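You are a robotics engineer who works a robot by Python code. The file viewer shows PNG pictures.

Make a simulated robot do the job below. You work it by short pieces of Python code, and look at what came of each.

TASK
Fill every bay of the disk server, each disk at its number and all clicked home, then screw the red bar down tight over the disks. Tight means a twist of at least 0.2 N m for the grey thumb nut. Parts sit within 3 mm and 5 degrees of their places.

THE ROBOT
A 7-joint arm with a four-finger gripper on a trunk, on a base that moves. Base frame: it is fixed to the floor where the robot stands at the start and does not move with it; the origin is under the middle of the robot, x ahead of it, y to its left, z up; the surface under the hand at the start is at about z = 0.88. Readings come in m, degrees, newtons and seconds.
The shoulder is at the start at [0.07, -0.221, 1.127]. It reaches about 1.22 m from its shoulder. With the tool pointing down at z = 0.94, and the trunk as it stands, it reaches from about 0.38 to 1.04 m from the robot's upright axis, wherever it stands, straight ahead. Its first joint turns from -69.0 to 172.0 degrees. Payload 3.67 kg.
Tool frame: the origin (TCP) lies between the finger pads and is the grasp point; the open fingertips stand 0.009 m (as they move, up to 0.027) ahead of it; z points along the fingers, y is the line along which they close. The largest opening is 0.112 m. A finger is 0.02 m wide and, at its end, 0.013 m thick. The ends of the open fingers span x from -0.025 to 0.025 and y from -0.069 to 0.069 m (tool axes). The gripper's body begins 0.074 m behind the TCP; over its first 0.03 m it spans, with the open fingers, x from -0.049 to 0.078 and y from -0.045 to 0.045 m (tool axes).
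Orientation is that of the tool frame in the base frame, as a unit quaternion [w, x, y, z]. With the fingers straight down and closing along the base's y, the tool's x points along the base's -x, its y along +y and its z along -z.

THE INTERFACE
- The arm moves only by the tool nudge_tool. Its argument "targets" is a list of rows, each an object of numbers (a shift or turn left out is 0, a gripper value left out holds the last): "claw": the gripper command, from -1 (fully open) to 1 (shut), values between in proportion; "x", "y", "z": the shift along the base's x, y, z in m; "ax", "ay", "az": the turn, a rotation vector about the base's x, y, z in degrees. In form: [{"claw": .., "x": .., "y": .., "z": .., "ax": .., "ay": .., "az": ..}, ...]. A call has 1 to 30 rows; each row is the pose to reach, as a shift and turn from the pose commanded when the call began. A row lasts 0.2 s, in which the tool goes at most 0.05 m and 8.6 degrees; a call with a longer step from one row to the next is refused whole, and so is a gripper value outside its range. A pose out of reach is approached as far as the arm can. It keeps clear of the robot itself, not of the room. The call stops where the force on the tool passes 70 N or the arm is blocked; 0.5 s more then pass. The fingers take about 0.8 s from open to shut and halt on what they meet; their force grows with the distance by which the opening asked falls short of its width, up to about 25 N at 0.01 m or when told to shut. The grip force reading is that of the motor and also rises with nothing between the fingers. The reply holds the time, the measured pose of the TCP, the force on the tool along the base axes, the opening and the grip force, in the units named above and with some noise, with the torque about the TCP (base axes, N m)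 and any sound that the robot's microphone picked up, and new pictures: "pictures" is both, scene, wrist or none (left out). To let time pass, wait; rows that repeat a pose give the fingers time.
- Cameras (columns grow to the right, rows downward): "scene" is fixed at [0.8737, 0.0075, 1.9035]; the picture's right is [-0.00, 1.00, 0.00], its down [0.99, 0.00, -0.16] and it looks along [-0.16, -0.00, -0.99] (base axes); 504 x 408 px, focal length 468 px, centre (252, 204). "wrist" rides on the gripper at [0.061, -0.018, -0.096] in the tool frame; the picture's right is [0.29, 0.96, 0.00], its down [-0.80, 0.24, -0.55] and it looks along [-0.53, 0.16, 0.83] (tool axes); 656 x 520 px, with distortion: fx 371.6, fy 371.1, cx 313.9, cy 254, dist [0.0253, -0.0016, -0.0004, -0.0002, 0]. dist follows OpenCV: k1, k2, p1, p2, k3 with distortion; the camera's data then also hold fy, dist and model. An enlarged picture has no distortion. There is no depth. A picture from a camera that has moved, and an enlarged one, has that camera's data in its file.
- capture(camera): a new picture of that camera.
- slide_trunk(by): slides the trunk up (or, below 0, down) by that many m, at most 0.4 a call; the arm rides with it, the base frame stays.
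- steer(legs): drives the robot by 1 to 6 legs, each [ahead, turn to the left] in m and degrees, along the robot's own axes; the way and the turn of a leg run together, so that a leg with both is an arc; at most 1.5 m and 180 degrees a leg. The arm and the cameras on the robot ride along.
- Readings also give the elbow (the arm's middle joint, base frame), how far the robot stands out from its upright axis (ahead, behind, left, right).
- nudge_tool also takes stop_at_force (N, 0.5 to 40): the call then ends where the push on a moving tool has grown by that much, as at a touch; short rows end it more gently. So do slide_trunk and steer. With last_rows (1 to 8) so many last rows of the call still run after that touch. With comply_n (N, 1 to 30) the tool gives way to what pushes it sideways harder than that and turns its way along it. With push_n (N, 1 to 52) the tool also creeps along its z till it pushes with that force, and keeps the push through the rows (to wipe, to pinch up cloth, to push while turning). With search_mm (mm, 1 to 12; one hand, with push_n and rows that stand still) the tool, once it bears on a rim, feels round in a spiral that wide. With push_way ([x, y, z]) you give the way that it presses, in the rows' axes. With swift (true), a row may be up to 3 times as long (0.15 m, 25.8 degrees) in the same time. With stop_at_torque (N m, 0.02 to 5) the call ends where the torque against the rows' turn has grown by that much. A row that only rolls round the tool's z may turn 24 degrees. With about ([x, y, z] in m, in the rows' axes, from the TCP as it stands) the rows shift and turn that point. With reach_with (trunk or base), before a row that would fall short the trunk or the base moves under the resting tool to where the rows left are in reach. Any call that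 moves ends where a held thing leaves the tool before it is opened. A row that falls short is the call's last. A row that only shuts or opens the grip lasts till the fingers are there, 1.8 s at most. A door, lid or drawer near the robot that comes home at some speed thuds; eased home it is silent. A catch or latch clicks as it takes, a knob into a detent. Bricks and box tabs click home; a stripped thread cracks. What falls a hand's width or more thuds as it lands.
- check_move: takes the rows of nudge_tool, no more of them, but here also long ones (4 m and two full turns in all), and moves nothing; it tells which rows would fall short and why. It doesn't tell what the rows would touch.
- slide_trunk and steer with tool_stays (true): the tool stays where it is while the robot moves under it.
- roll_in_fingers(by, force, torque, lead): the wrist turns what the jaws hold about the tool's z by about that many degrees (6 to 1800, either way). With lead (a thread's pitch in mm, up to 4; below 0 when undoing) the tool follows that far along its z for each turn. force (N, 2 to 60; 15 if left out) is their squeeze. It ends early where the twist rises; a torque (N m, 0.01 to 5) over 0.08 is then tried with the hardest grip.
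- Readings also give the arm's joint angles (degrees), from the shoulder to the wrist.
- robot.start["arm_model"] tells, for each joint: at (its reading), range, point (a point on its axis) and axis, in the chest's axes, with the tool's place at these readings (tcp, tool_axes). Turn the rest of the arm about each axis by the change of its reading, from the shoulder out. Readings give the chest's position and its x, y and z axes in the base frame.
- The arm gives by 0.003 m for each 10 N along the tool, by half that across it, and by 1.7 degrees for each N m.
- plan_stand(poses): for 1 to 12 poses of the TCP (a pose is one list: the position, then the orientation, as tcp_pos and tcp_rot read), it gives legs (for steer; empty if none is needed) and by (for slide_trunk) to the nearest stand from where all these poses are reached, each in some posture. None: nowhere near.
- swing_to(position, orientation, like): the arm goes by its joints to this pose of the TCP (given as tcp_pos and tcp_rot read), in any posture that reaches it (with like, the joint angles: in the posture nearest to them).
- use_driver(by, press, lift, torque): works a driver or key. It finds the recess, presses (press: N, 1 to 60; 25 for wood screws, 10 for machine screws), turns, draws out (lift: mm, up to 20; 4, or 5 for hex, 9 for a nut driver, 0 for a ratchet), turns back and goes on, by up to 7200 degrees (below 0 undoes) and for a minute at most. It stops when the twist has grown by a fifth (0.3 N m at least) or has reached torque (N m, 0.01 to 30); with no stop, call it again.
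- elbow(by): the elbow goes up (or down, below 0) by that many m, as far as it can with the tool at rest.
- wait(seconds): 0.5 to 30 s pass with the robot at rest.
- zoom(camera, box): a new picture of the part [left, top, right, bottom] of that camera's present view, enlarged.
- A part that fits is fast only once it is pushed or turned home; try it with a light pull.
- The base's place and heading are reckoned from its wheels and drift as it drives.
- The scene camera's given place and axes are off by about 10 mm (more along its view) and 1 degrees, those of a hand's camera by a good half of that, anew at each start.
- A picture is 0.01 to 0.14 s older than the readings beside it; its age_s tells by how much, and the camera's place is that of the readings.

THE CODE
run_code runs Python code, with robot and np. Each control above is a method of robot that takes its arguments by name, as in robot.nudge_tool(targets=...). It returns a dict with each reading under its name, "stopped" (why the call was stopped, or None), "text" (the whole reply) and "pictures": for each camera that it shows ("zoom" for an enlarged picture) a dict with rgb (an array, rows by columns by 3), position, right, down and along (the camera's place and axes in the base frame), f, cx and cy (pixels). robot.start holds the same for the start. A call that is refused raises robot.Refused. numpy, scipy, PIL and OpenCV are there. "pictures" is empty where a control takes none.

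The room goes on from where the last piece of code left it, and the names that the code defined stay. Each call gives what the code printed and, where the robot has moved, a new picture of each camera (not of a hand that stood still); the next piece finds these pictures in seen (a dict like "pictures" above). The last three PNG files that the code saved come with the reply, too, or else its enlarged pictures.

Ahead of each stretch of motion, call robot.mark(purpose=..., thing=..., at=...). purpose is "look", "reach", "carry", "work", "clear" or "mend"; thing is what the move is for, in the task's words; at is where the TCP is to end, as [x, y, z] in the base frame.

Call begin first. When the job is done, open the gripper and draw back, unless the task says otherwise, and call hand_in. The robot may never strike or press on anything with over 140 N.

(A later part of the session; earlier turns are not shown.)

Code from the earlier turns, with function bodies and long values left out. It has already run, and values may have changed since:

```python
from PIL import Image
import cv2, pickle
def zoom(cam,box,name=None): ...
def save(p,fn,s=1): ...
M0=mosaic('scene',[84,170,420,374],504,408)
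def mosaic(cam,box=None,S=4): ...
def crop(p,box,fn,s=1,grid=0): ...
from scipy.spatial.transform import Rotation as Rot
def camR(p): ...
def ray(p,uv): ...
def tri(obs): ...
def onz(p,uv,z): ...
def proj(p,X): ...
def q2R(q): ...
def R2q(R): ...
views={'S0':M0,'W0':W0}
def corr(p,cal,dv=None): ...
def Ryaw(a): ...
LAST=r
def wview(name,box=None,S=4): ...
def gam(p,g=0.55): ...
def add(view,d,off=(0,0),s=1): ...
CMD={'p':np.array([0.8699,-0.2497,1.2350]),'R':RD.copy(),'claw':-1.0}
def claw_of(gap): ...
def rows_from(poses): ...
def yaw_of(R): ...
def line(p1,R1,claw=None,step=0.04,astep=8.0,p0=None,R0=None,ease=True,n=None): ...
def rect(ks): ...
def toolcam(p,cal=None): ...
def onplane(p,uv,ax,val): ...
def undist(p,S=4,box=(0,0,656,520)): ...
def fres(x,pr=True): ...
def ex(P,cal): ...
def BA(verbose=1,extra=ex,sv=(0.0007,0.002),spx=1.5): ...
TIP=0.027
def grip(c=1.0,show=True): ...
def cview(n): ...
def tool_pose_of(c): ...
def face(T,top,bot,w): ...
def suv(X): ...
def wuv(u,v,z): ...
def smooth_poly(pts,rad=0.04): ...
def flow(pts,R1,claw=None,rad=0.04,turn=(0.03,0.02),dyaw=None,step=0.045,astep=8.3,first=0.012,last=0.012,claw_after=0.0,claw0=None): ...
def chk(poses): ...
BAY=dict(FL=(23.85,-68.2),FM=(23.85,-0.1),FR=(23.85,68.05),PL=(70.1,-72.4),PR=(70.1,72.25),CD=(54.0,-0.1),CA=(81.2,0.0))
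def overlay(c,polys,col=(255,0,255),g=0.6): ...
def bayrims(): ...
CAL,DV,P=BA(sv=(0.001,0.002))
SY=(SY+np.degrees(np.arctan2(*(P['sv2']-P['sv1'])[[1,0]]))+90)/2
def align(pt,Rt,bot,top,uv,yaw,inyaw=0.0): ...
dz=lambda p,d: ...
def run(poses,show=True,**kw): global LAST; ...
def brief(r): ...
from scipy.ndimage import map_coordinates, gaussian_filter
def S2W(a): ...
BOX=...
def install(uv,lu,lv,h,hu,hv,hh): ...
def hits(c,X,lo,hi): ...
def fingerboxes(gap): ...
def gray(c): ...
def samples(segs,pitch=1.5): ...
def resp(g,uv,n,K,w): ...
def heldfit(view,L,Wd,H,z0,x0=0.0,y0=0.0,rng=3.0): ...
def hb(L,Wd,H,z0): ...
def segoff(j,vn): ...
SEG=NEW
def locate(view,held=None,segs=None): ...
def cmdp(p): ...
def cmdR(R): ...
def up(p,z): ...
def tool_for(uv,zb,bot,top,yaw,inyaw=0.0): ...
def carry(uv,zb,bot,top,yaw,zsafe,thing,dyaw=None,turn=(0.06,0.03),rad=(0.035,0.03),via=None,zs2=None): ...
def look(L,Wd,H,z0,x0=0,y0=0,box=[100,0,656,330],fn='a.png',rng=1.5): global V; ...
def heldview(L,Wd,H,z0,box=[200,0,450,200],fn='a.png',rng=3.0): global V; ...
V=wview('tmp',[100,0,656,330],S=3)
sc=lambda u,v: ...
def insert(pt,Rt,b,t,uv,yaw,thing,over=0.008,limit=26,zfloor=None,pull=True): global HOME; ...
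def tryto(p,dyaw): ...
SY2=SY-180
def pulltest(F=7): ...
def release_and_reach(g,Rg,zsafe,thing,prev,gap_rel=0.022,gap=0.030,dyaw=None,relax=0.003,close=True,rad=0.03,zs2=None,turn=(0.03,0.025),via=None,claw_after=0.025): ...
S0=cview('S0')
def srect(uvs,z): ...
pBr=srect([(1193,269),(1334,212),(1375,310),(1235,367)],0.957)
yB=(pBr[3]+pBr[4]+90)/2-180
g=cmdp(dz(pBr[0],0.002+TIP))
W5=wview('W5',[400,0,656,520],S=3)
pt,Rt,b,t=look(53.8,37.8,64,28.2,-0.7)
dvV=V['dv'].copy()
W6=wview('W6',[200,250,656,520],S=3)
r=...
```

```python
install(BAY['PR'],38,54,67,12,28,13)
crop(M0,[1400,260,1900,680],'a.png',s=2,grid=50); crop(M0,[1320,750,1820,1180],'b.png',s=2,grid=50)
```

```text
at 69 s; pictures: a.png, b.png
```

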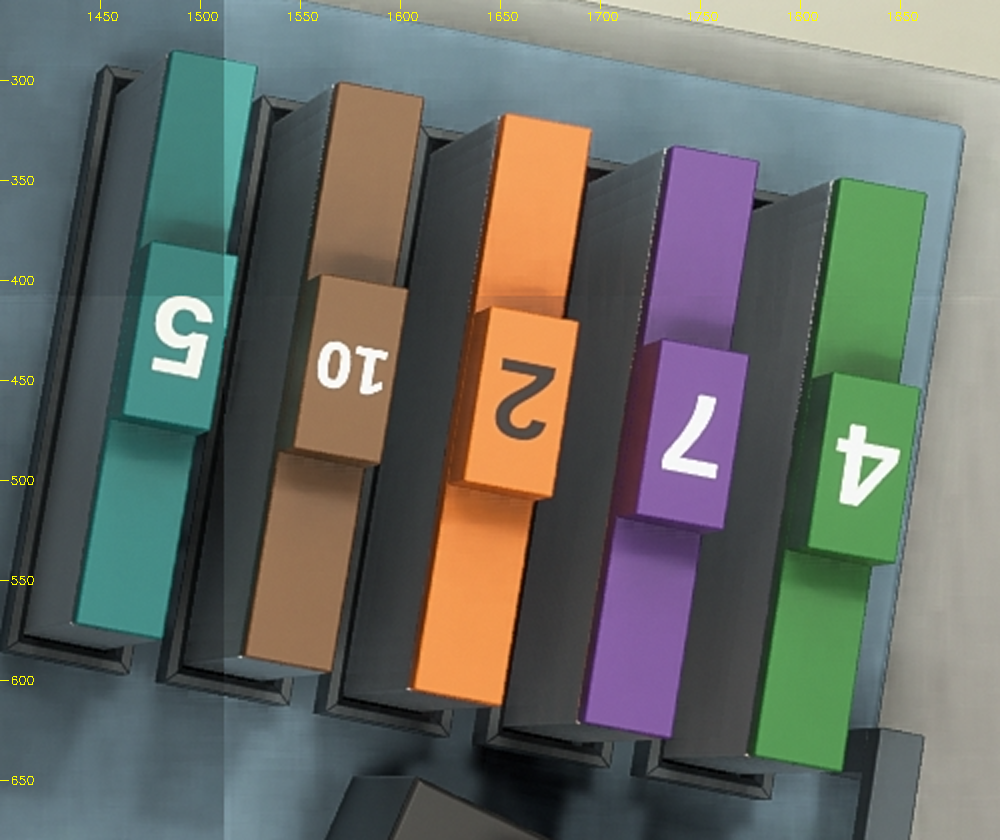

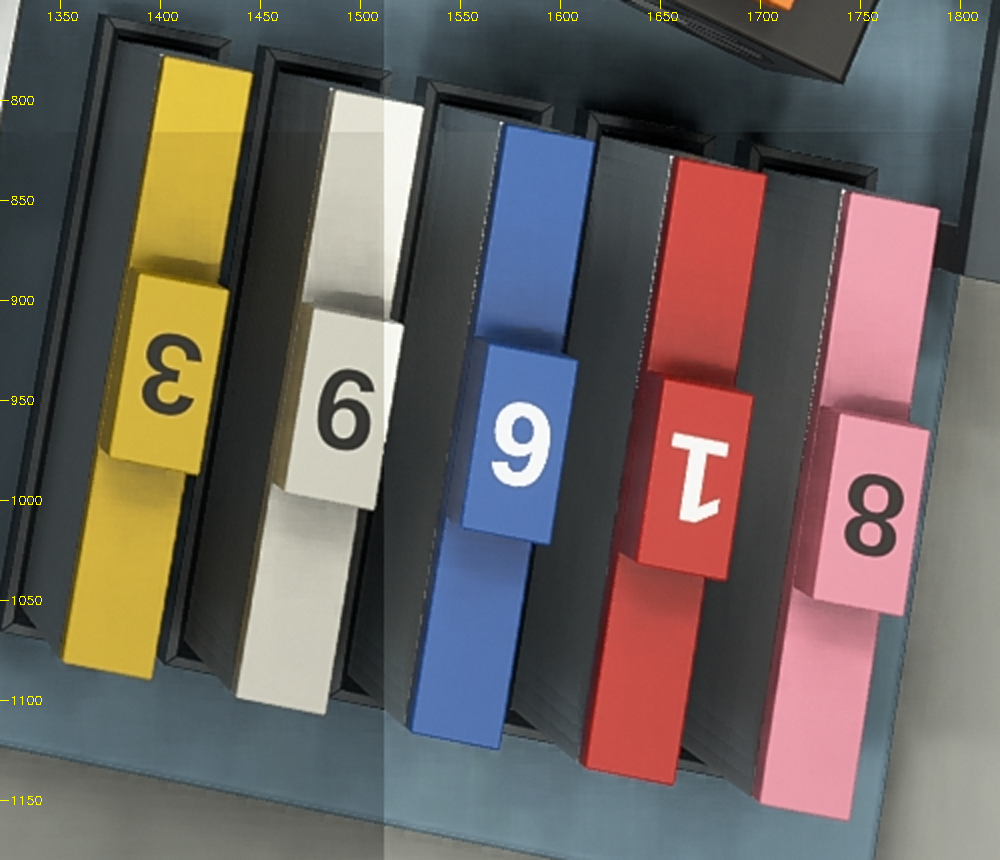

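```python
HA={5:[(151,241),(237,257),(209,433),(123,416)],10:[(321,274),(408,290),(379,466),(293,450)],2:[(490,307),(578,323),(552,498),(464,482)],7:[(662,339),(749,355),(723,531),(636,515)],4:[(833,372),(920,388),(895,564),(807,547)]}
HB={3:[(140,272),(229,289),(199,475),(110,457)],9:[(315,307),(404,324),(374,509),(285,492)],6:[(489,341),(578,358),(550,544),(461,527)],1:[(665,376),(754,394),(726,580),(637,563)],8:[(840,411),(930,429),(903,616),(813,598)]}
HS={n:[(1400+u/2,260+v/2) for u,v in c] for n,c in HA.items()}; HS.update({n:[(1320+u/2,750+v/2) for u,v in c] for n,c in HB.items()})
BS={5:[(1400+u/2,260+v/2) for u,v in [(170,50),(257,66),(163,639),(76,624)]],4:[(1400+u/2,260+v/2) for u,v in [(839,178),(926,194),(843,771),(755,755)]],3:[(1320+u/2,750+v/2) for u,v in [(165,55),(253,72),(152,680),(63,662)]],8:[(1320+u/2,750+v/2) for u,v in [(849,192),(939,209),(849,820),(759,802)]]}
c6=cview('W6'); c5=cview('W5')
for n,i,uv in [(8,2,(196,574)),(8,1,(317,593)),(1,2,(223,506)),(1,1,(351,527)),(6,2,(254,429)),(6,1,(389,453)),(5,1,(1228,431)),(5,0,(1271,387))]:
    X,e=tri([(S0,HS[n][i]),(c6,uv)]); print('h',n,i,suv(X),np.round(e[0]*1000,2))
for n,i,uv in [(5,0,(1354,365)),(5,1,(1313,404))]:
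    X,e=tri([(S0,BS[n][i]),(c6,uv)]); print('b',n,i,suv(X),np.round(e[0]*1000,2))
for a,uv in [(HS[5][0],(526,445)),(HS[5][1],(706,335)),(HS[5][3],(628,673)),(BS[5][0],(287,81)),(BS[5][3],(641,810))]:
    X,e=tri([(S0,a),(c5,uv)]); print('W5',suv(X),np.round(e[0]*1000,2))
X,e=tri([(S0,(1339,662)),(c6,(1009,283))]); print('studR',suv(X),e)
for n in HS:
    c,w,l,a1,a2=srect(HS[n],0.977); print(n,np.round(suv(c),2),np.round([w*1000,l*1000,a1,a2+90],2))
for n in BS:
    c,w,l,a1,a2=srect(BS[n],0.963); print('body',n,np.round(suv(c),2),np.round([w*1000,l*1000,a1,a2+90],2))
fCr=srect([(1609,650),(1770,724),(1742,791),(1580,719)],0.951); print(fCr,suv(fCr[0]))
```

```text
h 8 2 [ 47.3809 276.3599 974.7436] 0.26
h 8 1 [ 17.115  276.1895 974.7789] 0.33
h 1 2 [ 47.4851 247.1808 974.8272] 0.09
h 1 1 [ 17.2339 247.0553 974.7489] 0.25
h 6 2 [ 47.5163 218.1126 974.786 ] 0.02
h 6 1 [ 17.3073 217.8702 974.7955] 0.04
h 5 1 [-153.0139  159.2589  975.0367] 0.19
h 5 0 [-152.8514  144.9907  974.1172] 0.21
b 5 0 [-187.7983  144.9781  960.1984] 0.6
b 5 1 [-188.1987  159.3107  960.6465] 0.3
W5 [-152.9011  144.4384  973.4952] 0.46
W5 [-152.8769  159.1172  973.7116] 0.55
W5 [-122.738   144.5663  973.2295] 0.65
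W5 [-188.0381  144.2377  959.479 ] 0.3
W5 [-87.5791 144.4668 959.5585] 0.68
studR [ -50.6179  112.8404 1001.0825] [np.float64(2.3614958759284998e-05), np.float64(2.3614958759076347e-05)]
5 [-137.56  151.9   977.  ] [14.7  30.14 79.   79.4 ]
10 [-137.51  180.98  977.  ] [14.73 30.21 79.38 79.  ]
2 [-137.61  210.05  977.  ] [14.95 29.93 79.56 79.47]
7 [-137.72  239.18  977.  ] [14.75 30.06 79.44 79.25]
4 [-137.79  268.21  977.  ] [14.81 29.92 79.18 79.11]
3 [ 32.5  152.07 977.  ] [14.8  30.15 79.13 79.29]
9 [ 32.44 181.16 977.  ] [14.76 30.03 79.43 78.99]
6 [ 32.33 210.16 977.  ] [14.72 30.09 79.43 79.38]
1 [ 32.39 239.29 977.  ] [14.7  30.13 79.13 79.12]
8 [ 32.38 268.34 977.  ] [14.84 30.14 78.94 79.17]
body 5 [-137.64  151.89  963.  ] [15.05 99.99 79.76 79.18]
body 4 [-137.79  268.28  963.  ] [15.01 99.78 79.5  79.18]
body 3 [ 32.52 152.1  963.  ] [ 14.95 100.32  79.07  79.01]
body 8 [ 32.48 268.24 963.  ] [15.05 99.96 79.25 79.03]
(array([0.9012, 0.22  , 0.951 ]), np.float64(0.059379300061888615), np.float64(0.025155095073948648), np.float64(65.59600733814948), np.float64(-24.8568276846557)) [-53.9469 234.0947 951.    ]
at 69 s; pictures: none, as the robot has not moved
```

```python
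DISK={n:suv(srect(HS[n],0.9745)[0])[:2] for n in HS}; print(DISK)
BP=np.array([0.0012,-0.0012,0.0]); BR=np.radians([0.0,0.1,-0.15])
g=cmdp(dz(fCr[0],0.0025+TIP))
r=release_and_reach(g,cmdR(Ryaw(65.4)),1.04,'fan','power unit',gap_rel=0.022,gap=0.022,relax=0.002,rad=[0.03,0.025])
b,t=heldview(59.8,24.8,57,29.5)
```

```text
{5: array([-137.8304,  152.2657]), 10: array([-137.7834,  181.4208]), 2: array([-137.877 ,  210.5695]), 7: array([-137.9954,  239.775 ]), 4: array([-138.0634,  268.8776]), 3: array([ 32.6766, 152.4339]), 9: array([ 32.6126, 181.5947]), 6: array([ 32.509 , 210.6789]), 1: array([ 32.5706, 239.8861]), 8: array([ 32.5537, 269.0097])}
9 rows: every row is in reach
t 72.1 [0.9007 0.2206 0.98  ] yaw 65.7 F [0.3, 0.3, -0.1] M [0.06, 0.03, 0.02] gap 0.0125 gf 24.5 | err [ 0.7 -0.6 -0.5] [ 0.1 -0.1  0.1] mean force: [0.02, 0.16, 0.15] | roll [110.0, -180.0]
tmp (600, 750, 3) mount [ 0.0604 -0.0188 -0.0966]
held: top [ 2.85  0.17 30.21] bottom [ 3.34  0.2  87.21] score 0.71
at 72 s; pictures: scene, wrist, a.png
```

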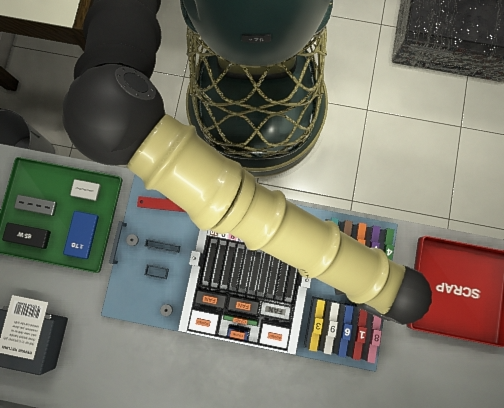

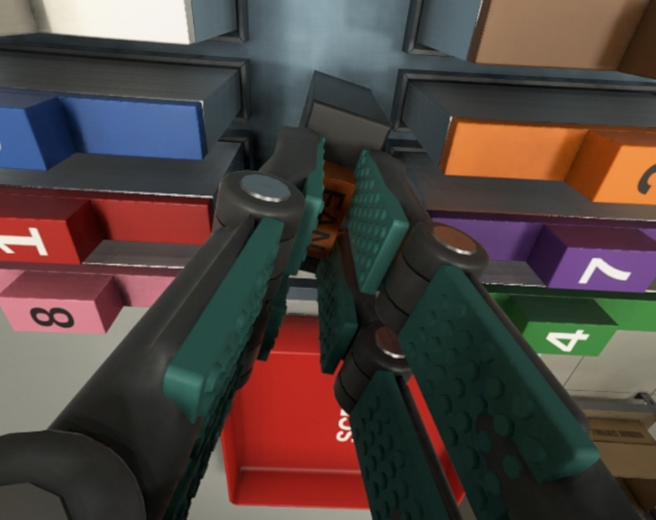

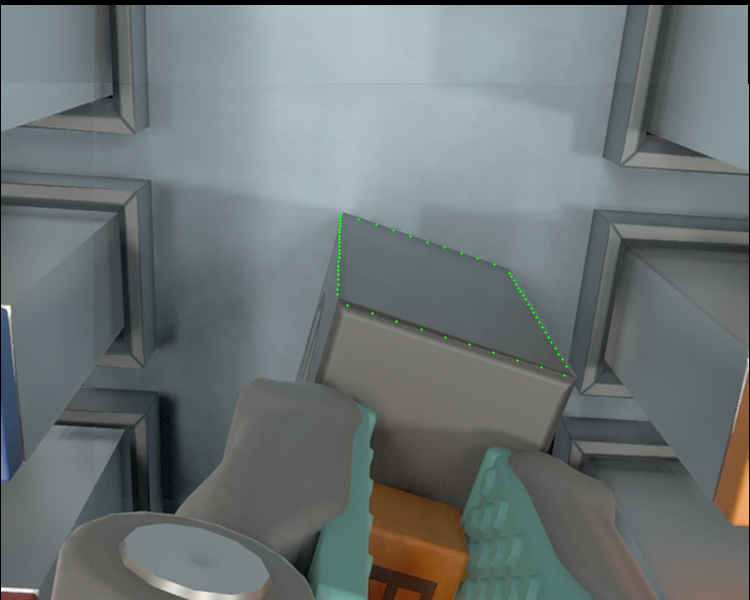

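```python
RACK=set(DISK); ZB,ZH=960.2,974.5
def disk_segs(u,v,zb,zh):
    S=[]
    for sg in(-1,1):
        S+=[((u-14,v+sg*7.45,zh),(u+14,v+sg*7.45,zh),'a',(0,1,0)),((u+sg*15.05,v-6.5,zh),(u+sg*15.05,v+6.5,zh),'a',(1,0,0)),((u+sg*50.15,v-6.5,zb),(u+sg*50.15,v+6.5,zb),'a',(1,0,0))]
        for s2 in(-1,1): S+=[((u+s2*17,v+sg*7.45,zb),(u+s2*49,v+sg*7.45,zb),'a',(0,1,0))]
    return S
def disk_boxes(u,v,zb,zh): return [((u-49.9,v-7.3,890),(u+49.9,v+7.3,zb-0.2)),((u-14.8,v-7.3,zb-1),(u+14.8,v+7.3,zh-0.2))]
def locate_rack(V,held=None,skip=()):
    global BOX
    keep=list(BOX); S=[]
    for n in RACK:
        if n in skip: continue
        BOX=BOX+disk_boxes(*DISK[n],ZB,ZH); S+=disk_segs(*DISK[n],ZB,ZH)
    try: return locate(V,held,segs=S)
    finally: BOX=keep
W7=wview('W7',[0,0,656,400],S=3); del views['W7']
pt,Rt=locate_rack(W7,hb(66,25,57,29.5))
print('true-cmd',(pt-CMD['p'])*1000,'true-read',(pt-np.array(LAST['tcp_pos']))*1000,np.degrees(Rot.from_matrix(Rt@CMD['R'].T).as_rotvec()),'fan',suv(pt+Rt@b/1000),suv(fCr[0]))
a=W7['ov']; Image.fromarray(a).resize((a.shape[1]*2//3,a.shape[0]*2//3)).save('a.png')
```

```text
W7 (1200, 1968, 3) mount [ 0.0604 -0.0188 -0.0966]
locate: 259/287 pts rms 1.24 px dv [ 1.33  1.07 -0.32] [-0.   -0.01  0.02]
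true-cmd [ 3.2554  0.7457 -0.1628] true-read [2.5755 1.368  0.3372] [ 0.1952 -0.1287 -0.0889] fan [-52.9921 233.5551 893.1138] [-53.9469 234.0947 951.    ]
at 72 s; pictures: a.png
```

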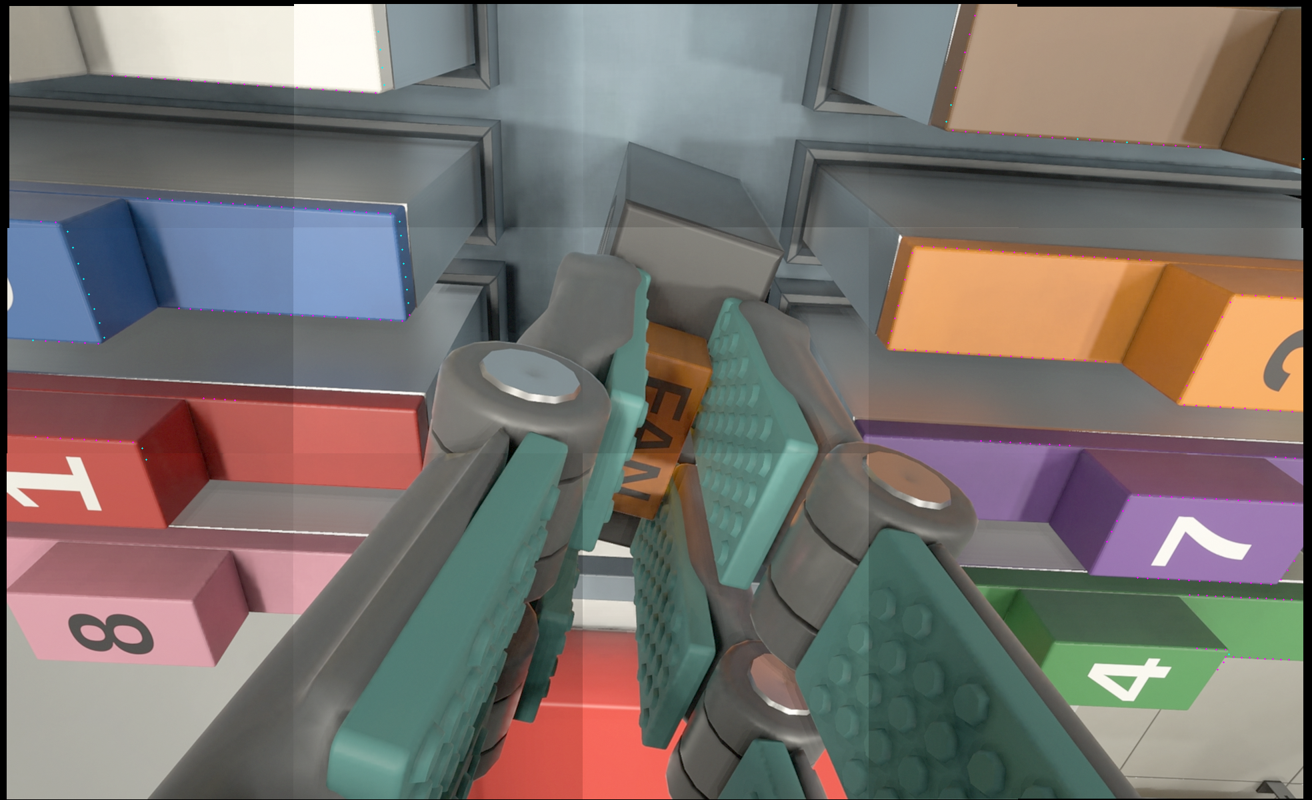

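```python
BP=np.array([0.002,-0.0005,0.0])
r=carry(BAY['FR'],0.945,(3.3,0.2,87),(3.2,0.2,30),SY2,1.10,'fan',dyaw=SY2-65.4,turn=(0.095,0.045),rad=(0.03,0.03))
pt,Rt,b,t=look(59.8,24.8,57,29.8,3.2,box=[0,0,560,330]); print(BAY['FR'])
```

```text
26 rows: every row is in reach
t 77.8 [0.942  0.0383 1.033 ] yaw -101.0 F [-0.1, -0.5, -0.4] M [-0.02, -0.02, -0.02] gap 0.0119 gf 24.7 | err [-0.7 -1.1  1. ] [ 0.1 -0.2 -0. ] roll [10.0, -340.0]
tmp (990, 1680, 3) mount [ 0.0602 -0.019  -0.0971]
locate: 536/578 pts rms 1.13 px dv [ 2.76  1.58 -2.15] [ 0.   -0.03 -0.1 ]
held: top [ 3.38  0.2  29.9 ] bottom [ 3.57  0.25 86.9 ] score 0.77
true-cmd [ 0.85 -0.45  0.12] [-0.12 -0.29 -0.24] bottom uv [ 23.3303  67.96   945.226 ] top uv [  22.8749   67.9117 1002.2242] yaw -101.19525554178614
(np.float64(23.79883062331644), np.float64(67.92462109129201))
at 78 s; pictures: scene, wrist, a.png
```

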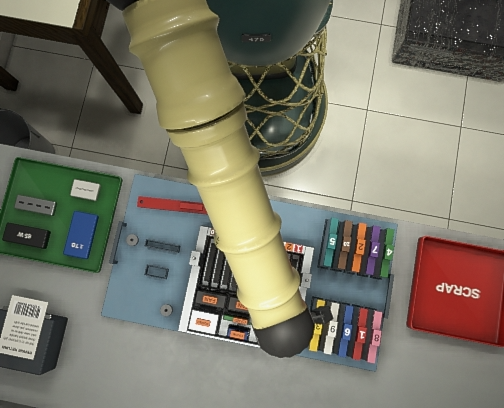

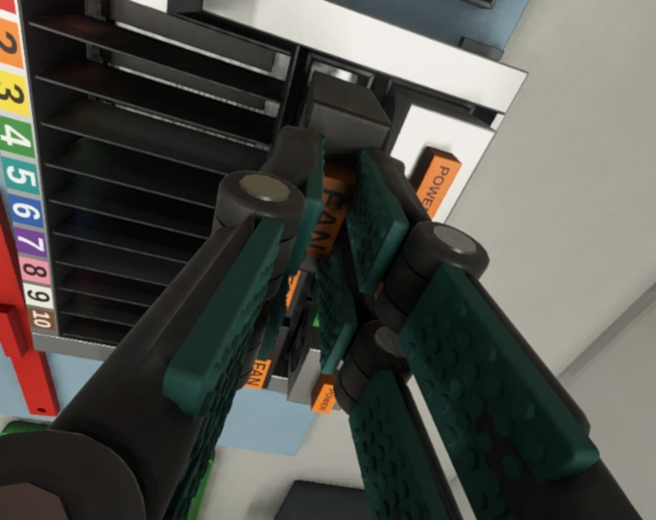

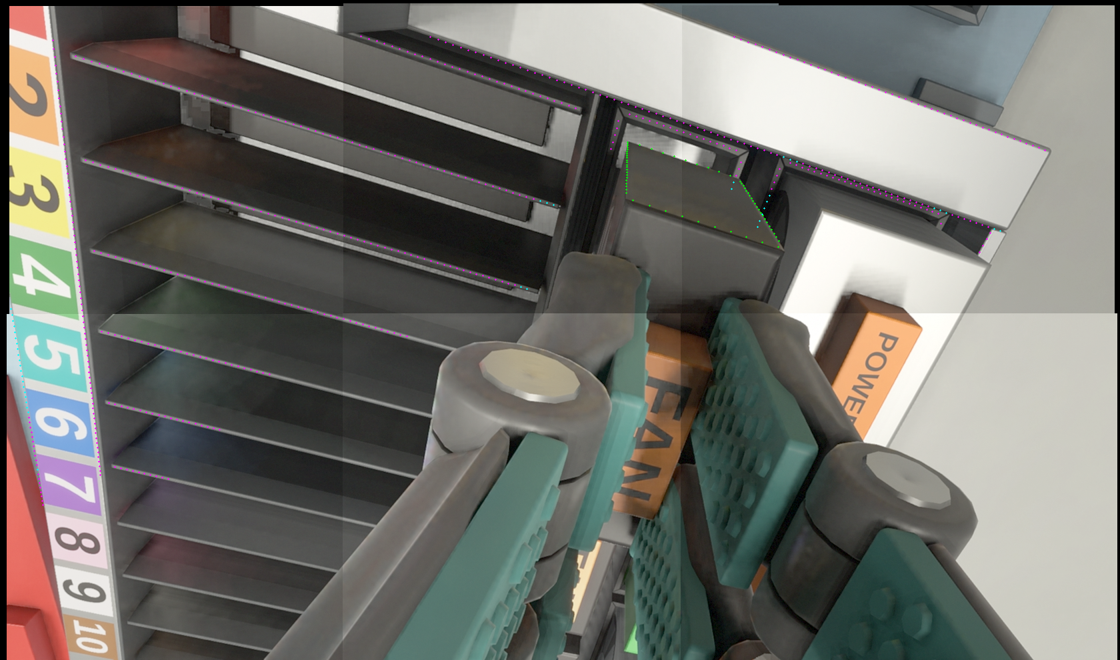

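```python
r=insert(pt,Rt,b,t,BAY['FR'],SY2,'fan',over=0.010,limit=30,pull=False)
if 'snap' in r['text']: r=pulltest(8)
install(BAY['FR'],25,60,60,12,28,13)
for n in (3,5,8,4):
    p=wuv(*DISK[n],0.992); print(n,tryto(p,0)[:90],'|',tryto(p,180)[:90])
for vv in (90,-90): print(vv,tryto(wuv(-50,vv,0.995),0)[:90],'|',tryto(wuv(-50,vv,0.995),180)[:90])
```

```text
shift mm [ 1.126  -0.328   0.0015] turn [0.1326 0.4404 0.0911] bottom z 0.9452260407041091
t 80.4 [0.9424 0.0385 0.986 ] yaw -101.1 F [-1.0, 2.0, 20.7] M [-0.06, 0.1, 0.0] gap 0.0119 gf 24.5 | err [-1.4 -0.6  9.2] [-0.1 -0.1 -0.3] roll [10.0, -340.0] | heard: snap
home cmd z 0.9868
t 81.0 [0.9428 0.0383 0.9862] yaw -100.9 F [0.0, 0.9, -8.8] M [0.08, 0.03, 0.03] gap 0.0119 gf 24.5 | err [-1.  -0.8 -3.5] [ 0.1  0.2 -0. ] roll [10.0, -340.0]
pull -8.8 N, rose 0.2 mm
3 every row is in reach | every row is in reach
5 every row is in reach | every row is in reach
8 every row is in reach | every row is in reach
4 every row is in reach | every row is in reach
90 every row is in reach | every row is in reach
-90 every row is in reach | every row is in reach
at 81 s; pictures: scene, wrist
```

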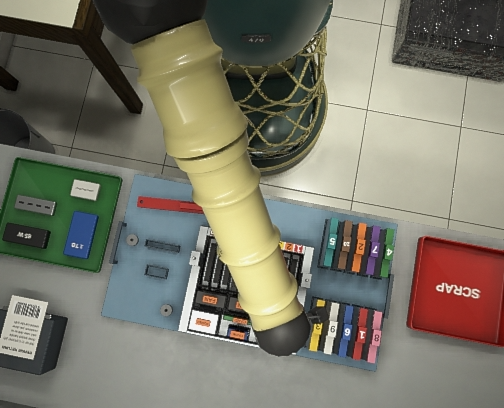

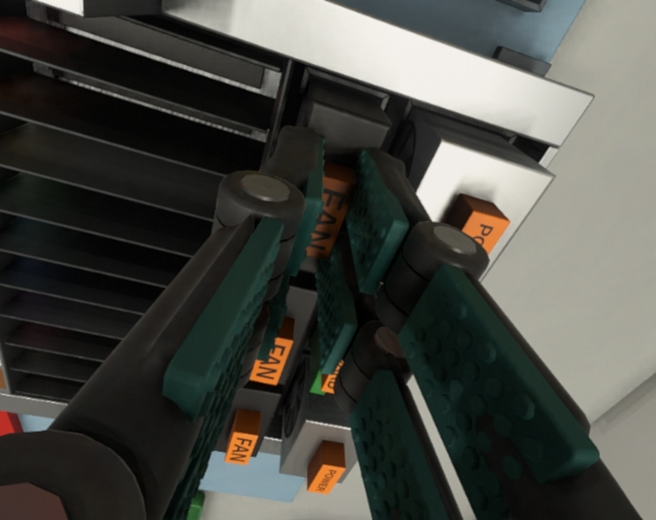

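```python
RDK=Ryaw(SY2)@Rot.from_euler('y',-1.5,degrees=True).as_matrix()
BP=np.array([0.0015,-0.0003,0.0]); BR=np.radians([0.0,-0.1,-0.15])
HT=np.array([15,0,17.0])   # top middle of the tab in the tool frame
def disk_grasp(n): return cmdp(wuv(*DISK[n],ZH/1000)-RDK@HT/1000),cmdR(RDK)
g,Rg=disk_grasp(3)
r=release_and_reach(g,Rg,1.03,'disk 3','fan',gap_rel=0.020,gap=0.044,relax=0.003,rad=[0.02,0.02],claw_after=0.035)
V=wview('tmp',[0,0,656,330],S=3); del views['tmp']; a=gam(V,0.7)['rgb']; Image.fromarray(a).resize((a.shape[1]*2//3,a.shape[0]*2//3)).save('a.png')
```

```text
6 rows: every row is in reach
t 84.2 [0.9638 0.1083 0.9923] yaw -101.1 F [2.2, 0.0, 0.4] M [0.0, -0.04, -0.03] gap 0.0301 gf 24.9 | err [-2.4 -0.9  0.4] [ 0.1  0.1 -0.2] mean force: [0.4, -0.09, 0.15] | roll [10.0, -340.0]
tmp (990, 1968, 3) mount [ 0.0604 -0.0174 -0.0964]
at 84 s; pictures: scene, wrist, a.png
```

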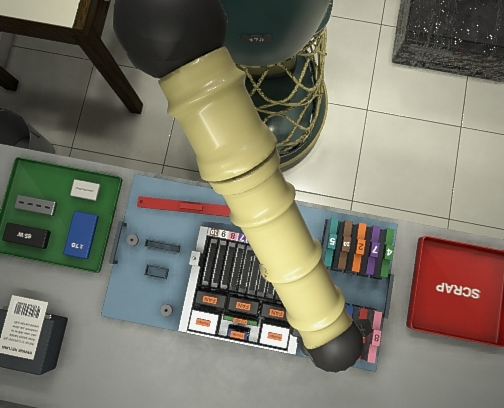

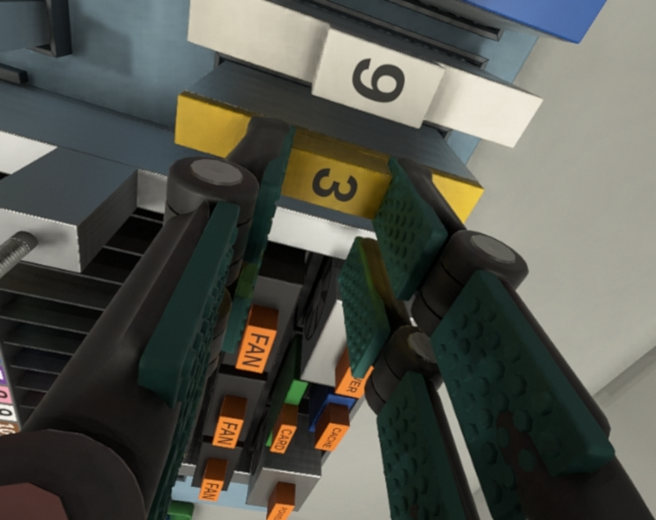

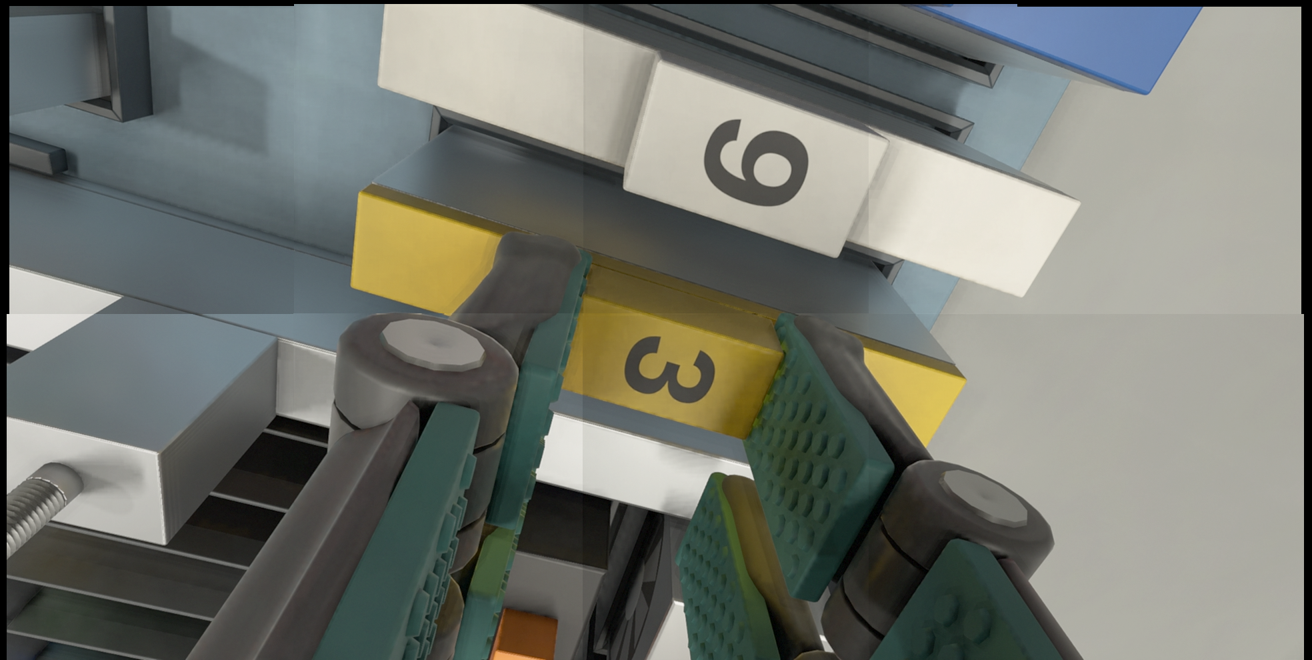

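```python
def chans(view):
    if 'ch' not in view: view['ch']=[gaussian_filter(np.log(view['rgb'][...,k].astype(np.float32)+12),1.2) for k in range(3)]
    return view['ch']
def cresp(view,uv,n):
    s=0
    for g in chans(view):
        f=lambda d: map_coordinates(g,[(uv[...,1]+d*n[...,1]-0.5),(uv[...,0]+d*n[...,0]-0.5)],order=1,mode='nearest')
        s=s+(f(2.0)-f(-2.0))**2
    return np.sqrt(s/3)
HD=70.0; ZC=6.0
def diskfit(view,bottom=True,x0=None,H=None,verbose=True):
    H=H or HD; T=toolcam(view)
    base=Rot.from_euler('y',1.5,degrees=True)
    def pts(x,Q): return ((Rot.from_rotvec(x[3:6])*base).apply(Q)+np.array([15.4,0,31.3])+x[:3])/1000
    segs=[]
    for s in(-1,1):
        segs+=[((-6.5,s*50,0),(6.5,s*50,0),'a',0),((-7.5,s*36,0),(-7.5,s*49,0),'a',0),((7.5,s*50,1),(7.5,s*50,H-3 if bottom else 45),'a',0),((7.5,s*30,ZC),(7.5,s*48,ZC),'a',0)]
    segs+=[((-7.5,-12,-14.3),(-7.5,12,-14.3),'a',0)]
    if bottom: segs+=[((7.5,-46,H),(7.5,0,H),'a',0),((7.5,0,H),(7.5,46,H),'a',0)]
    Q,_,K,I,Tn=samples(segs,1.0); x=np.zeros(6) if x0 is None else np.array(x0,float)
    g_=view['gap']*500; vis=np.ones(len(Q),bool)
    for s in(-1,1):
        for (y0,y1,z0,z1) in((g_,g_+14,-8,28),(g_,g_+21,-28,-6)):
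            vis&=~hits(T['position']*1000,pts(x,Q)*1000,(-26,min(s*y0,s*y1),z0),(26,max(s*y0,s*y1),z1))
    Q,I,Tn=Q[vis],I[vis],Tn[vis]
    uv=proj(T,pts(x,Q)); t2=proj(T,pts(x,Q+Tn))-uv; n2=np.stack([-t2[:,1],t2[:,0]],1); n2/=np.linalg.norm(n2,axis=1)[:,None]
    cnt=np.bincount(I)[I]; wt=np.minimum(1/cnt,1/8.)
    def score(x): return (np.clip(cresp(view,proj(T,pts(x,Q)),n2),0,0.3)*wt).sum()
    from scipy.optimize import minimize
    best=[]
    for dx in np.arange(-3.5,3.6,0.35):
        for dy in(-0.6,0,0.6):
            for dzz in np.arange(-2.4,2.5,1.2):
                for rx in np.radians([-1.4,-0.7,0,0.7,1.4]):
                    y=x+[dx,dy,dzz,rx,0,0]; best.append((score(y),tuple(y)))
    best.sort(reverse=True); res=[]; sc_=np.array([1,1,2,.02,.02,.02])
    for _,xi in best[:8]:
        xi=np.array(xi)/sc_
        for rep in range(2):
            s=minimize(lambda y:-score(y*sc_)+0.01*(y[4]**2),xi,method='Nelder-Mead',options=dict(initial_simplex=np.vstack([xi,xi+0.4*np.eye(6)]),xatol=.02,fatol=1e-4)); xi=s.x
        res.append((s.fun,tuple(s.x*sc_)))
    x=np.array(min(res)[1])
    top=pts(x,np.zeros(3))*1000; bot=pts(x,np.array([0,0,70.]))*1000; ex_=pts(x,np.array([1.,0,0]))*1000-top; iy=np.degrees(np.arctan2(ex_[1],ex_[0]))
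    rr=cresp(view,proj(T,pts(x,Q)),n2)
    if verbose: print('disk: top',np.round(top,2),'bottom',np.round(bot,2),'inyaw %.2f'%iy,'score %.2f'%score(x),np.round([np.clip(rr[I==j],0,.3).mean() if (I==j).any() else 0 for j in range(len(segs))],2))
    a_=view.get('ov'); a_=gam(view,0.6)['rgb'].copy() if a_ is None else a_
    for q in proj(T,pts(x,Q))[::2]: cv2.circle(a_,(int(q[0]),int(q[1])),1,(0,255,0),-1)
    view['ov']=a_; view['dx']=x
    return bot,top,iy
b,t,iy=diskfit(V,bottom=False); crop(dict(rgb=V['ov']),[480,120,1500,720],'a.png')
```

```text
disk: top [15.06  0.28 30.99] bottom [ 16.98   1.24 100.96] inyaw -0.20 score 1.86 [0.3  0.3  0.1  0.3  0.3  0.   0.19 0.3  0.3 ]
at 84 s; pictures: a.png
```

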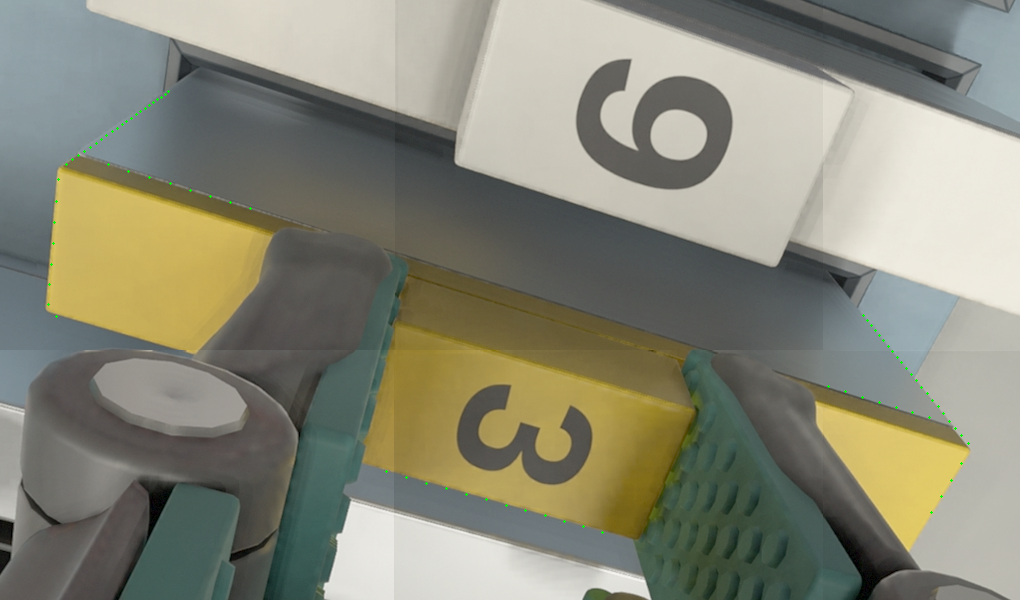

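```python
UD=-50.45
def slot(n): return (UD,(5.5-n)*20.07+0.05)
IN=set()
def dheld(): return [((5,-53,15),(27,53,104))]
def disk_carry(n,b,t,iy,zb=0.953,zsafe=1.118):
    RACK.discard(n)
    pw,Rw=tool_for(slot(n),zb,b,t,SY2,iy); pw=cmdp(pw); Rw=cmdR(Rw)
    ps=flow([up(CMD['p'],zsafe),up(pw,zsafe),pw],Rw,None,rad=[0.03,0.028],turn=(0.08,0.05),last=0.008,first=0.010)
    assert chk(ps)
    robot.mark(purpose='carry',thing='disk %d'%n,at=dz(pw,0.897-zb).tolist())
    return run(ps)
def disk_look(n,x0,fn='a.png'):
    global V
    V=wview('tmp',[0,0,656,330],S=3); del views['tmp']
    S=list(SEG)
    pt,Rt=locate(V,dheld(),segs=S); b,t,iy=diskfit(V,True,x0)
    a=V['ov'][:800,150:1750]; Image.fromarray(a).resize((a.shape[1]*5//8,a.shape[0]*5//8)).save(fn)
    print('true-cmd',np.round((pt-CMD['p'])*1000,2),np.round(np.degrees(Rot.from_matrix(Rt@CMD['R'].T).as_rotvec()),2),'bottom uv',np.round(suv(pt+Rt@b/1000),2),'top uv',np.round(suv(pt+Rt@t/1000),2),'slot',np.round(slot(n),2),'yaw err %.2f'%(yaw_of(Rt)-iy-SY2))
    return pt,Rt,b,t,iy
x0=V['dx'].copy()
r=disk_carry(3,b,t,iy)
pt,Rt,b,t,iy=disk_look(3,x0); crop(dict(rgb=V['ov']),[480,60,1500,720],'b.png')
```

```text
10 rows: every row is in reach
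t 86.7 [0.864  0.0244 1.0527] yaw -101.4 F [0.6, 0.3, -3.1] M [-0.03, 0.0, 0.0] gap 0.0301 gf 24.6 | err [-1.1 -0.9 -1.7] [-0.1 -0.1 -0.2] roll [40.0, -350.0]
tmp (990, 1968, 3) mount [ 0.0607 -0.0173 -0.0965]
locate: 303/409 pts rms 0.83 px dv [1.54 1.26 0.93] [-0.    0.01  0.01]
disk: top [15.16  0.17 30.13] bottom [ 16.9    1.19 100.1 ] inyaw -0.00 score 2.42 [0.3  0.15 0.26 0.29 0.3  0.   0.27 0.23 0.3  0.21 0.23]
true-cmd [ 1.   -0.12 -0.19] [-0.1  -0.16 -0.29] bottom uv [-50.85  50.1  953.66] top uv [ -51.01   50.39 1023.65] slot [-50.45  50.22] yaw err -0.36
at 87 s; pictures: scene, wrist, a.png, b.png
```

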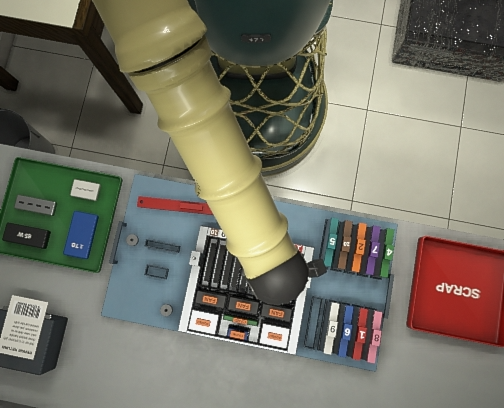

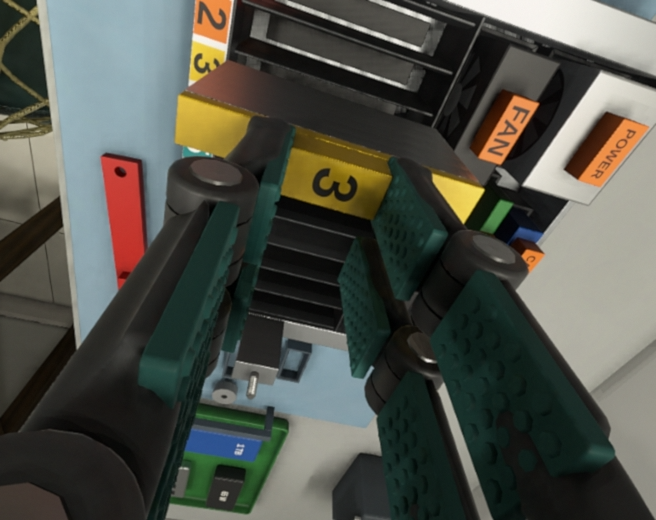

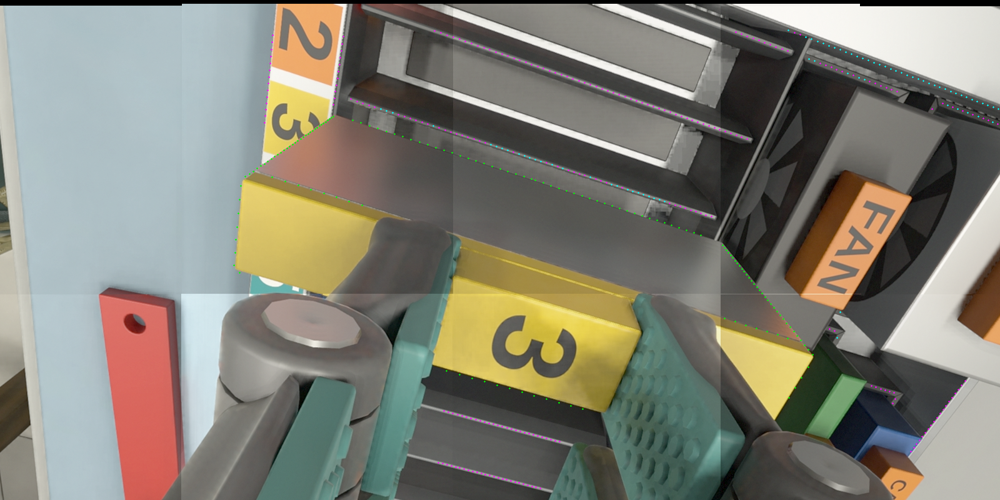

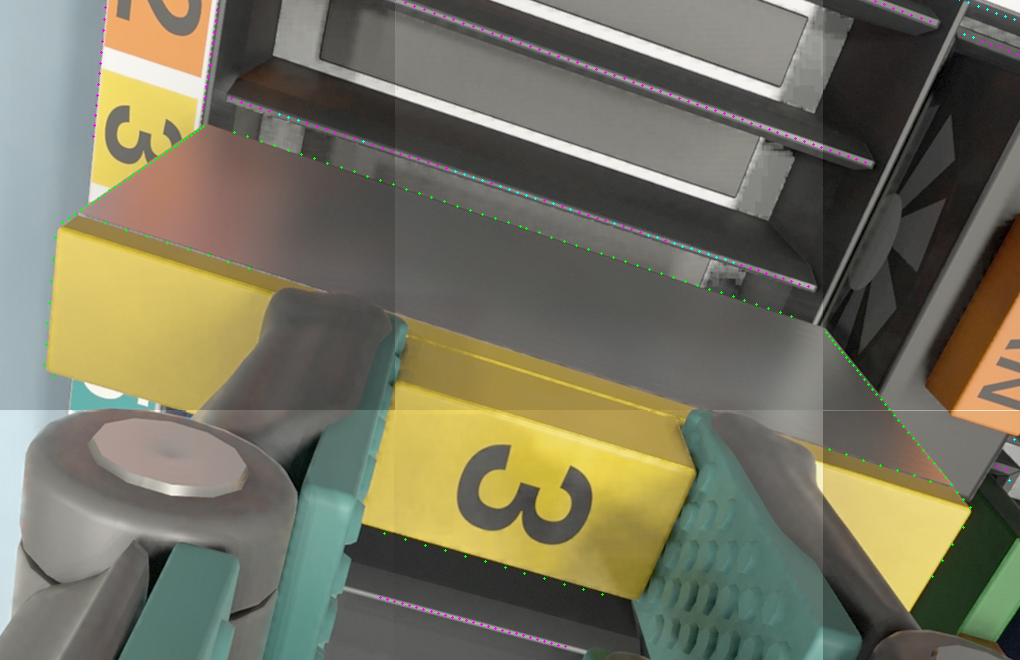

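```python
def disk_in(n):
    IN.add(n); u,v=slot(n); BOX.extend(disk_boxes(u,v,967,981.3))
def disk_direct(n,pt,Rt,b,t,iy):
    global HOME
    pa,Ra,zb=align(pt,Rt,b,t,slot(n),SY2,iy)
    HOME=dz(pa,0.897-zb); p1=dz(pa,-0.005); p2=dz(HOME,-0.011)
    robot.mark(purpose='work',thing='disk %d'%n,at=HOME.tolist())
    r=run([(p1,Ra,None)]+line(p2,Ra,None,p0=p1,R0=Ra,step=0.005,ease=False),stop_at_force=32)
    print('home cmd z %.4f'%HOME[2])
    if 'snap' in r['text']: r=pulltest(9); disk_in(n)
    return r
r=disk_direct(3,pt,Rt,b,t,iy)
```

```text
shift mm [ 0.6424 -0.42   -0.0583] turn [0.2548 0.083  0.3324] bottom z 0.9536554139574772
t 89.7 [0.8642 0.0236 0.999 ] yaw -100.9 F [-5.7, -4.6, 25.4] M [0.3, -0.13, 0.03] gap 0.0301 gf 24.5 | err [-1.5 -1.2 12.3] [ 0.7 -0.6 -0. ] roll [30.0, -350.0] | heard: snap
home cmd z 0.9977
t 90.2 [0.8643 0.0239 0.9994] yaw -101.0 F [-2.7, 0.5, -9.7] M [-0.12, -0.21, 0.03] gap 0.0301 gf 24.3 | err [-1.4 -0.9 -2.8] [ 0.2 -0.5 -0.2] roll [30.0, -350.0]
pull -9.7 N, rose 0.4 mm
at 90 s; pictures: scene, wrist
```

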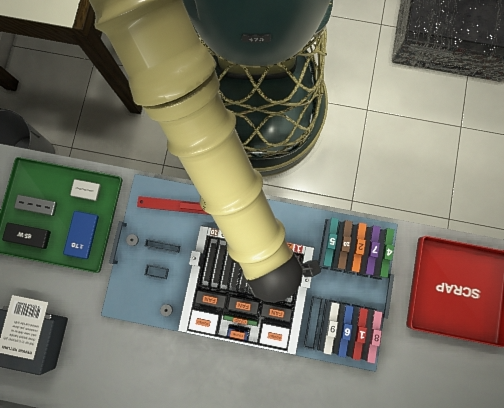

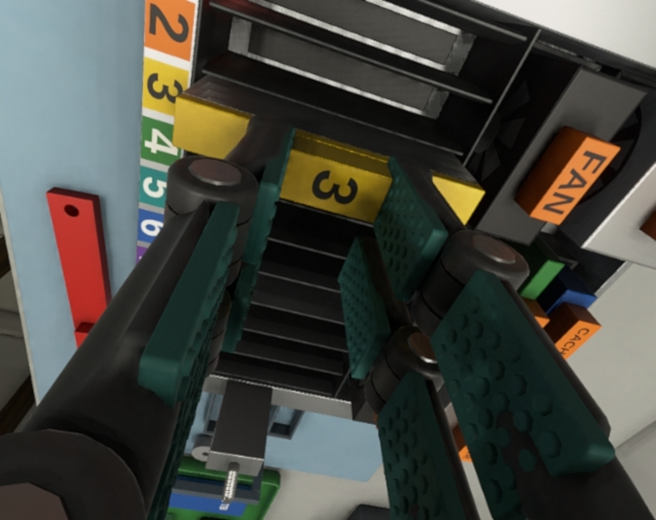

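```python
def next_disk(n,prev,relax=0.003,zsafe=1.045,opened=False):
    global V
    g,Rg=disk_grasp(n)
    if not opened:
        r=release_and_reach(g,Rg,zsafe,'disk %d'%n,prev,gap_rel=0.038,gap=0.044,relax=relax,rad=[0.022,0.025],claw_after=0.035)
    else:
        ps=flow([up(CMD['p'],zsafe),up(g,zsafe),g],Rg,claw_of(0.044),rad=[0.022,0.025],claw_after=0.045,claw0=CMD['claw'],last=0.008)+[(g,Rg,claw_of(0.044)),(g,Rg,1.0)]
        assert chk(ps); robot.mark(purpose='reach',thing='disk %d'%n,at=g.tolist()); r=run(ps)
    assert 0.028<r['finger_gap']<0.032, 'grip'
    V=wview('tmp',[150,0,520,280],S=3); del views['tmp']
    b,t,iy=diskfit(V,bottom=False)
    assert abs(t[0]-15.4)<3.4 and abs(t[2]-31)<3.5 and abs(b[0]-t[0]-1.8)<2.5 and abs(b[1]-t[1])<3, 'seat'
    x0=V['dx'].copy(); b[0]=t[0]+1.83
    r=disk_carry(n,b,t,iy)
    return disk_look(n,x0)
pt,Rt,b,t,iy=next_disk(5,'disk 3')
```

```text
8 rows: every row is in reach
t 94.0 [0.7989 0.14   0.9907] yaw -101.0 F [1.2, -0.7, 0.1] M [0.01, -0.02, -0.03] gap 0.0299 gf 25.1 | err [ 0.1 -1.9 -1.2] [ 0.  -0.1 -0.1] mean force: [0.51, -0.28, 0.15] | roll [0.0, -360.0]
tmp (840, 1110, 3) mount [ 0.0622 -0.0189 -0.0969]
disk: top [13.76 -0.05 30.66] bottom [ 15.54   0.27 100.64] inyaw -0.19 score 1.77 [0.3  0.3  0.13 0.3  0.26 0.   0.1  0.3  0.29]
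10 rows: every row is in reach
t 96.5 [ 0.8578 -0.0134  1.0544] yaw -101.5 F [-0.1, 0.2, -1.8] M [-0.04, 0.01, 0.03] gap 0.0299 gf 25.0 | err [ 0.1 -0.5  0.4] [-0.1 -0.  -0.3] roll [50.0, -350.0]
tmp (990, 1968, 3) mount [ 0.0611 -0.018  -0.0954]
locate: 236/368 pts rms 0.84 px dv [ 1.5   0.5  -0.06] [-0.02  0.   -0.01]
disk: top [13.73  0.13 30.32] bottom [ 15.44   0.26 100.3 ] inyaw 0.09 score 2.17 [0.28 0.24 0.23 0.29 0.3  0.   0.29 0.21 0.3  0.11 0.17]
true-cmd [ 1.47 -0.03 -0.22] [-0.21  0.05 -0.36] bottom uv [-50.68   9.8  953.08] top uv [ -50.36   10.2  1023.08] slot [-50.45  10.09] yaw err -0.50
at 96 s; pictures: scene, wrist, a.png
```

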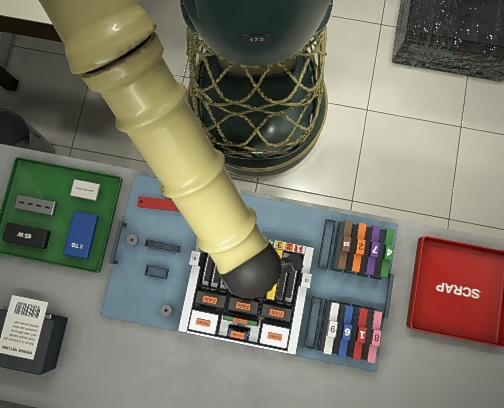

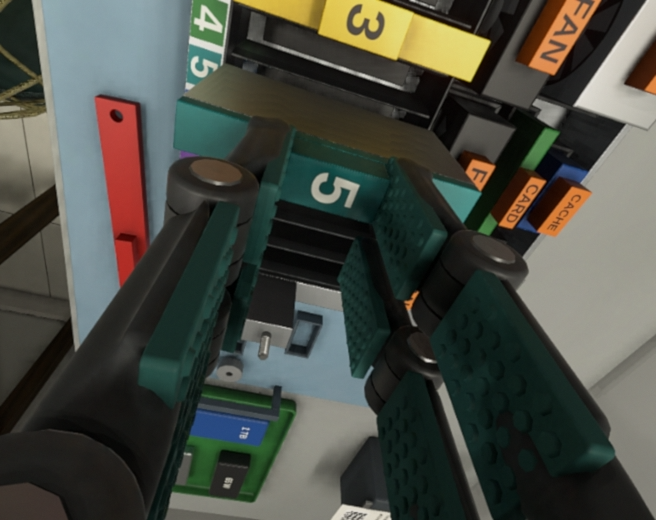

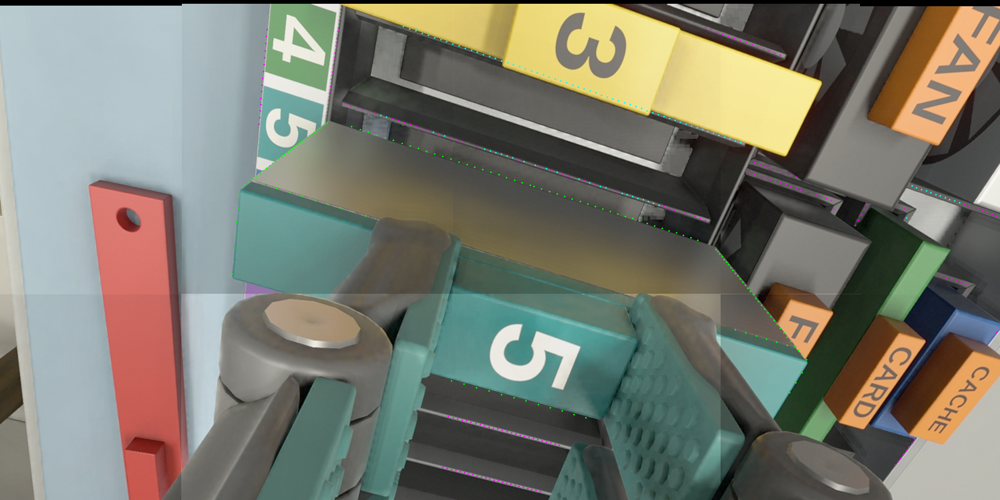

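```python
c=corr(V,CAL,V['dv']); sc=lambda u,v:(150+u*1.6,v*1.6)
print([np.round(suv(onz(c,sc(*q),0.9813)),1) for q in[(503,66),(652,114)]],[np.round(suv(onz(c,sc(*q),0.967)),1) for q in[(822,81),(786,155)]])
r=disk_direct(5,pt,Rt,b,t,iy)
```

```text
[array([-65. ,  42.3, 981.3]), array([-34.1,  42.8, 981.3])] [array([  0.8,  57.7, 967. ]), array([  1. ,  42.6, 967. ])]
shift mm [-0.1659 -0.2628 -0.072 ] turn [ 0.2718 -0.3141  0.4931] bottom z 0.9530783034304166
t 99.6 [ 0.8579 -0.0143  0.9977] yaw -100.9 F [-1.0, -2.4, 29.9] M [0.43, 0.1, 0.0] gap 0.0299 gf 24.7 | err [ 0.4 -1.1 10.8] [ 0.8 -0.3 -0.2] roll [50.0, -340.0] | heard: snap
home cmd z 0.9979
t 100.5 [ 0.8573 -0.0147  1.0038] yaw -100.9 F [-1.0, 0.2, -1.2] M [-0.01, 0.1, 0.0] gap 0.0299 gf 24.7 | err [-0.2 -1.5 -0.6] [-0.   0.  -0.2] roll [50.0, -340.0] | heard: pop
pull -1.2 N, rose 6.1 mm
at 100 s; pictures: scene, wrist
```

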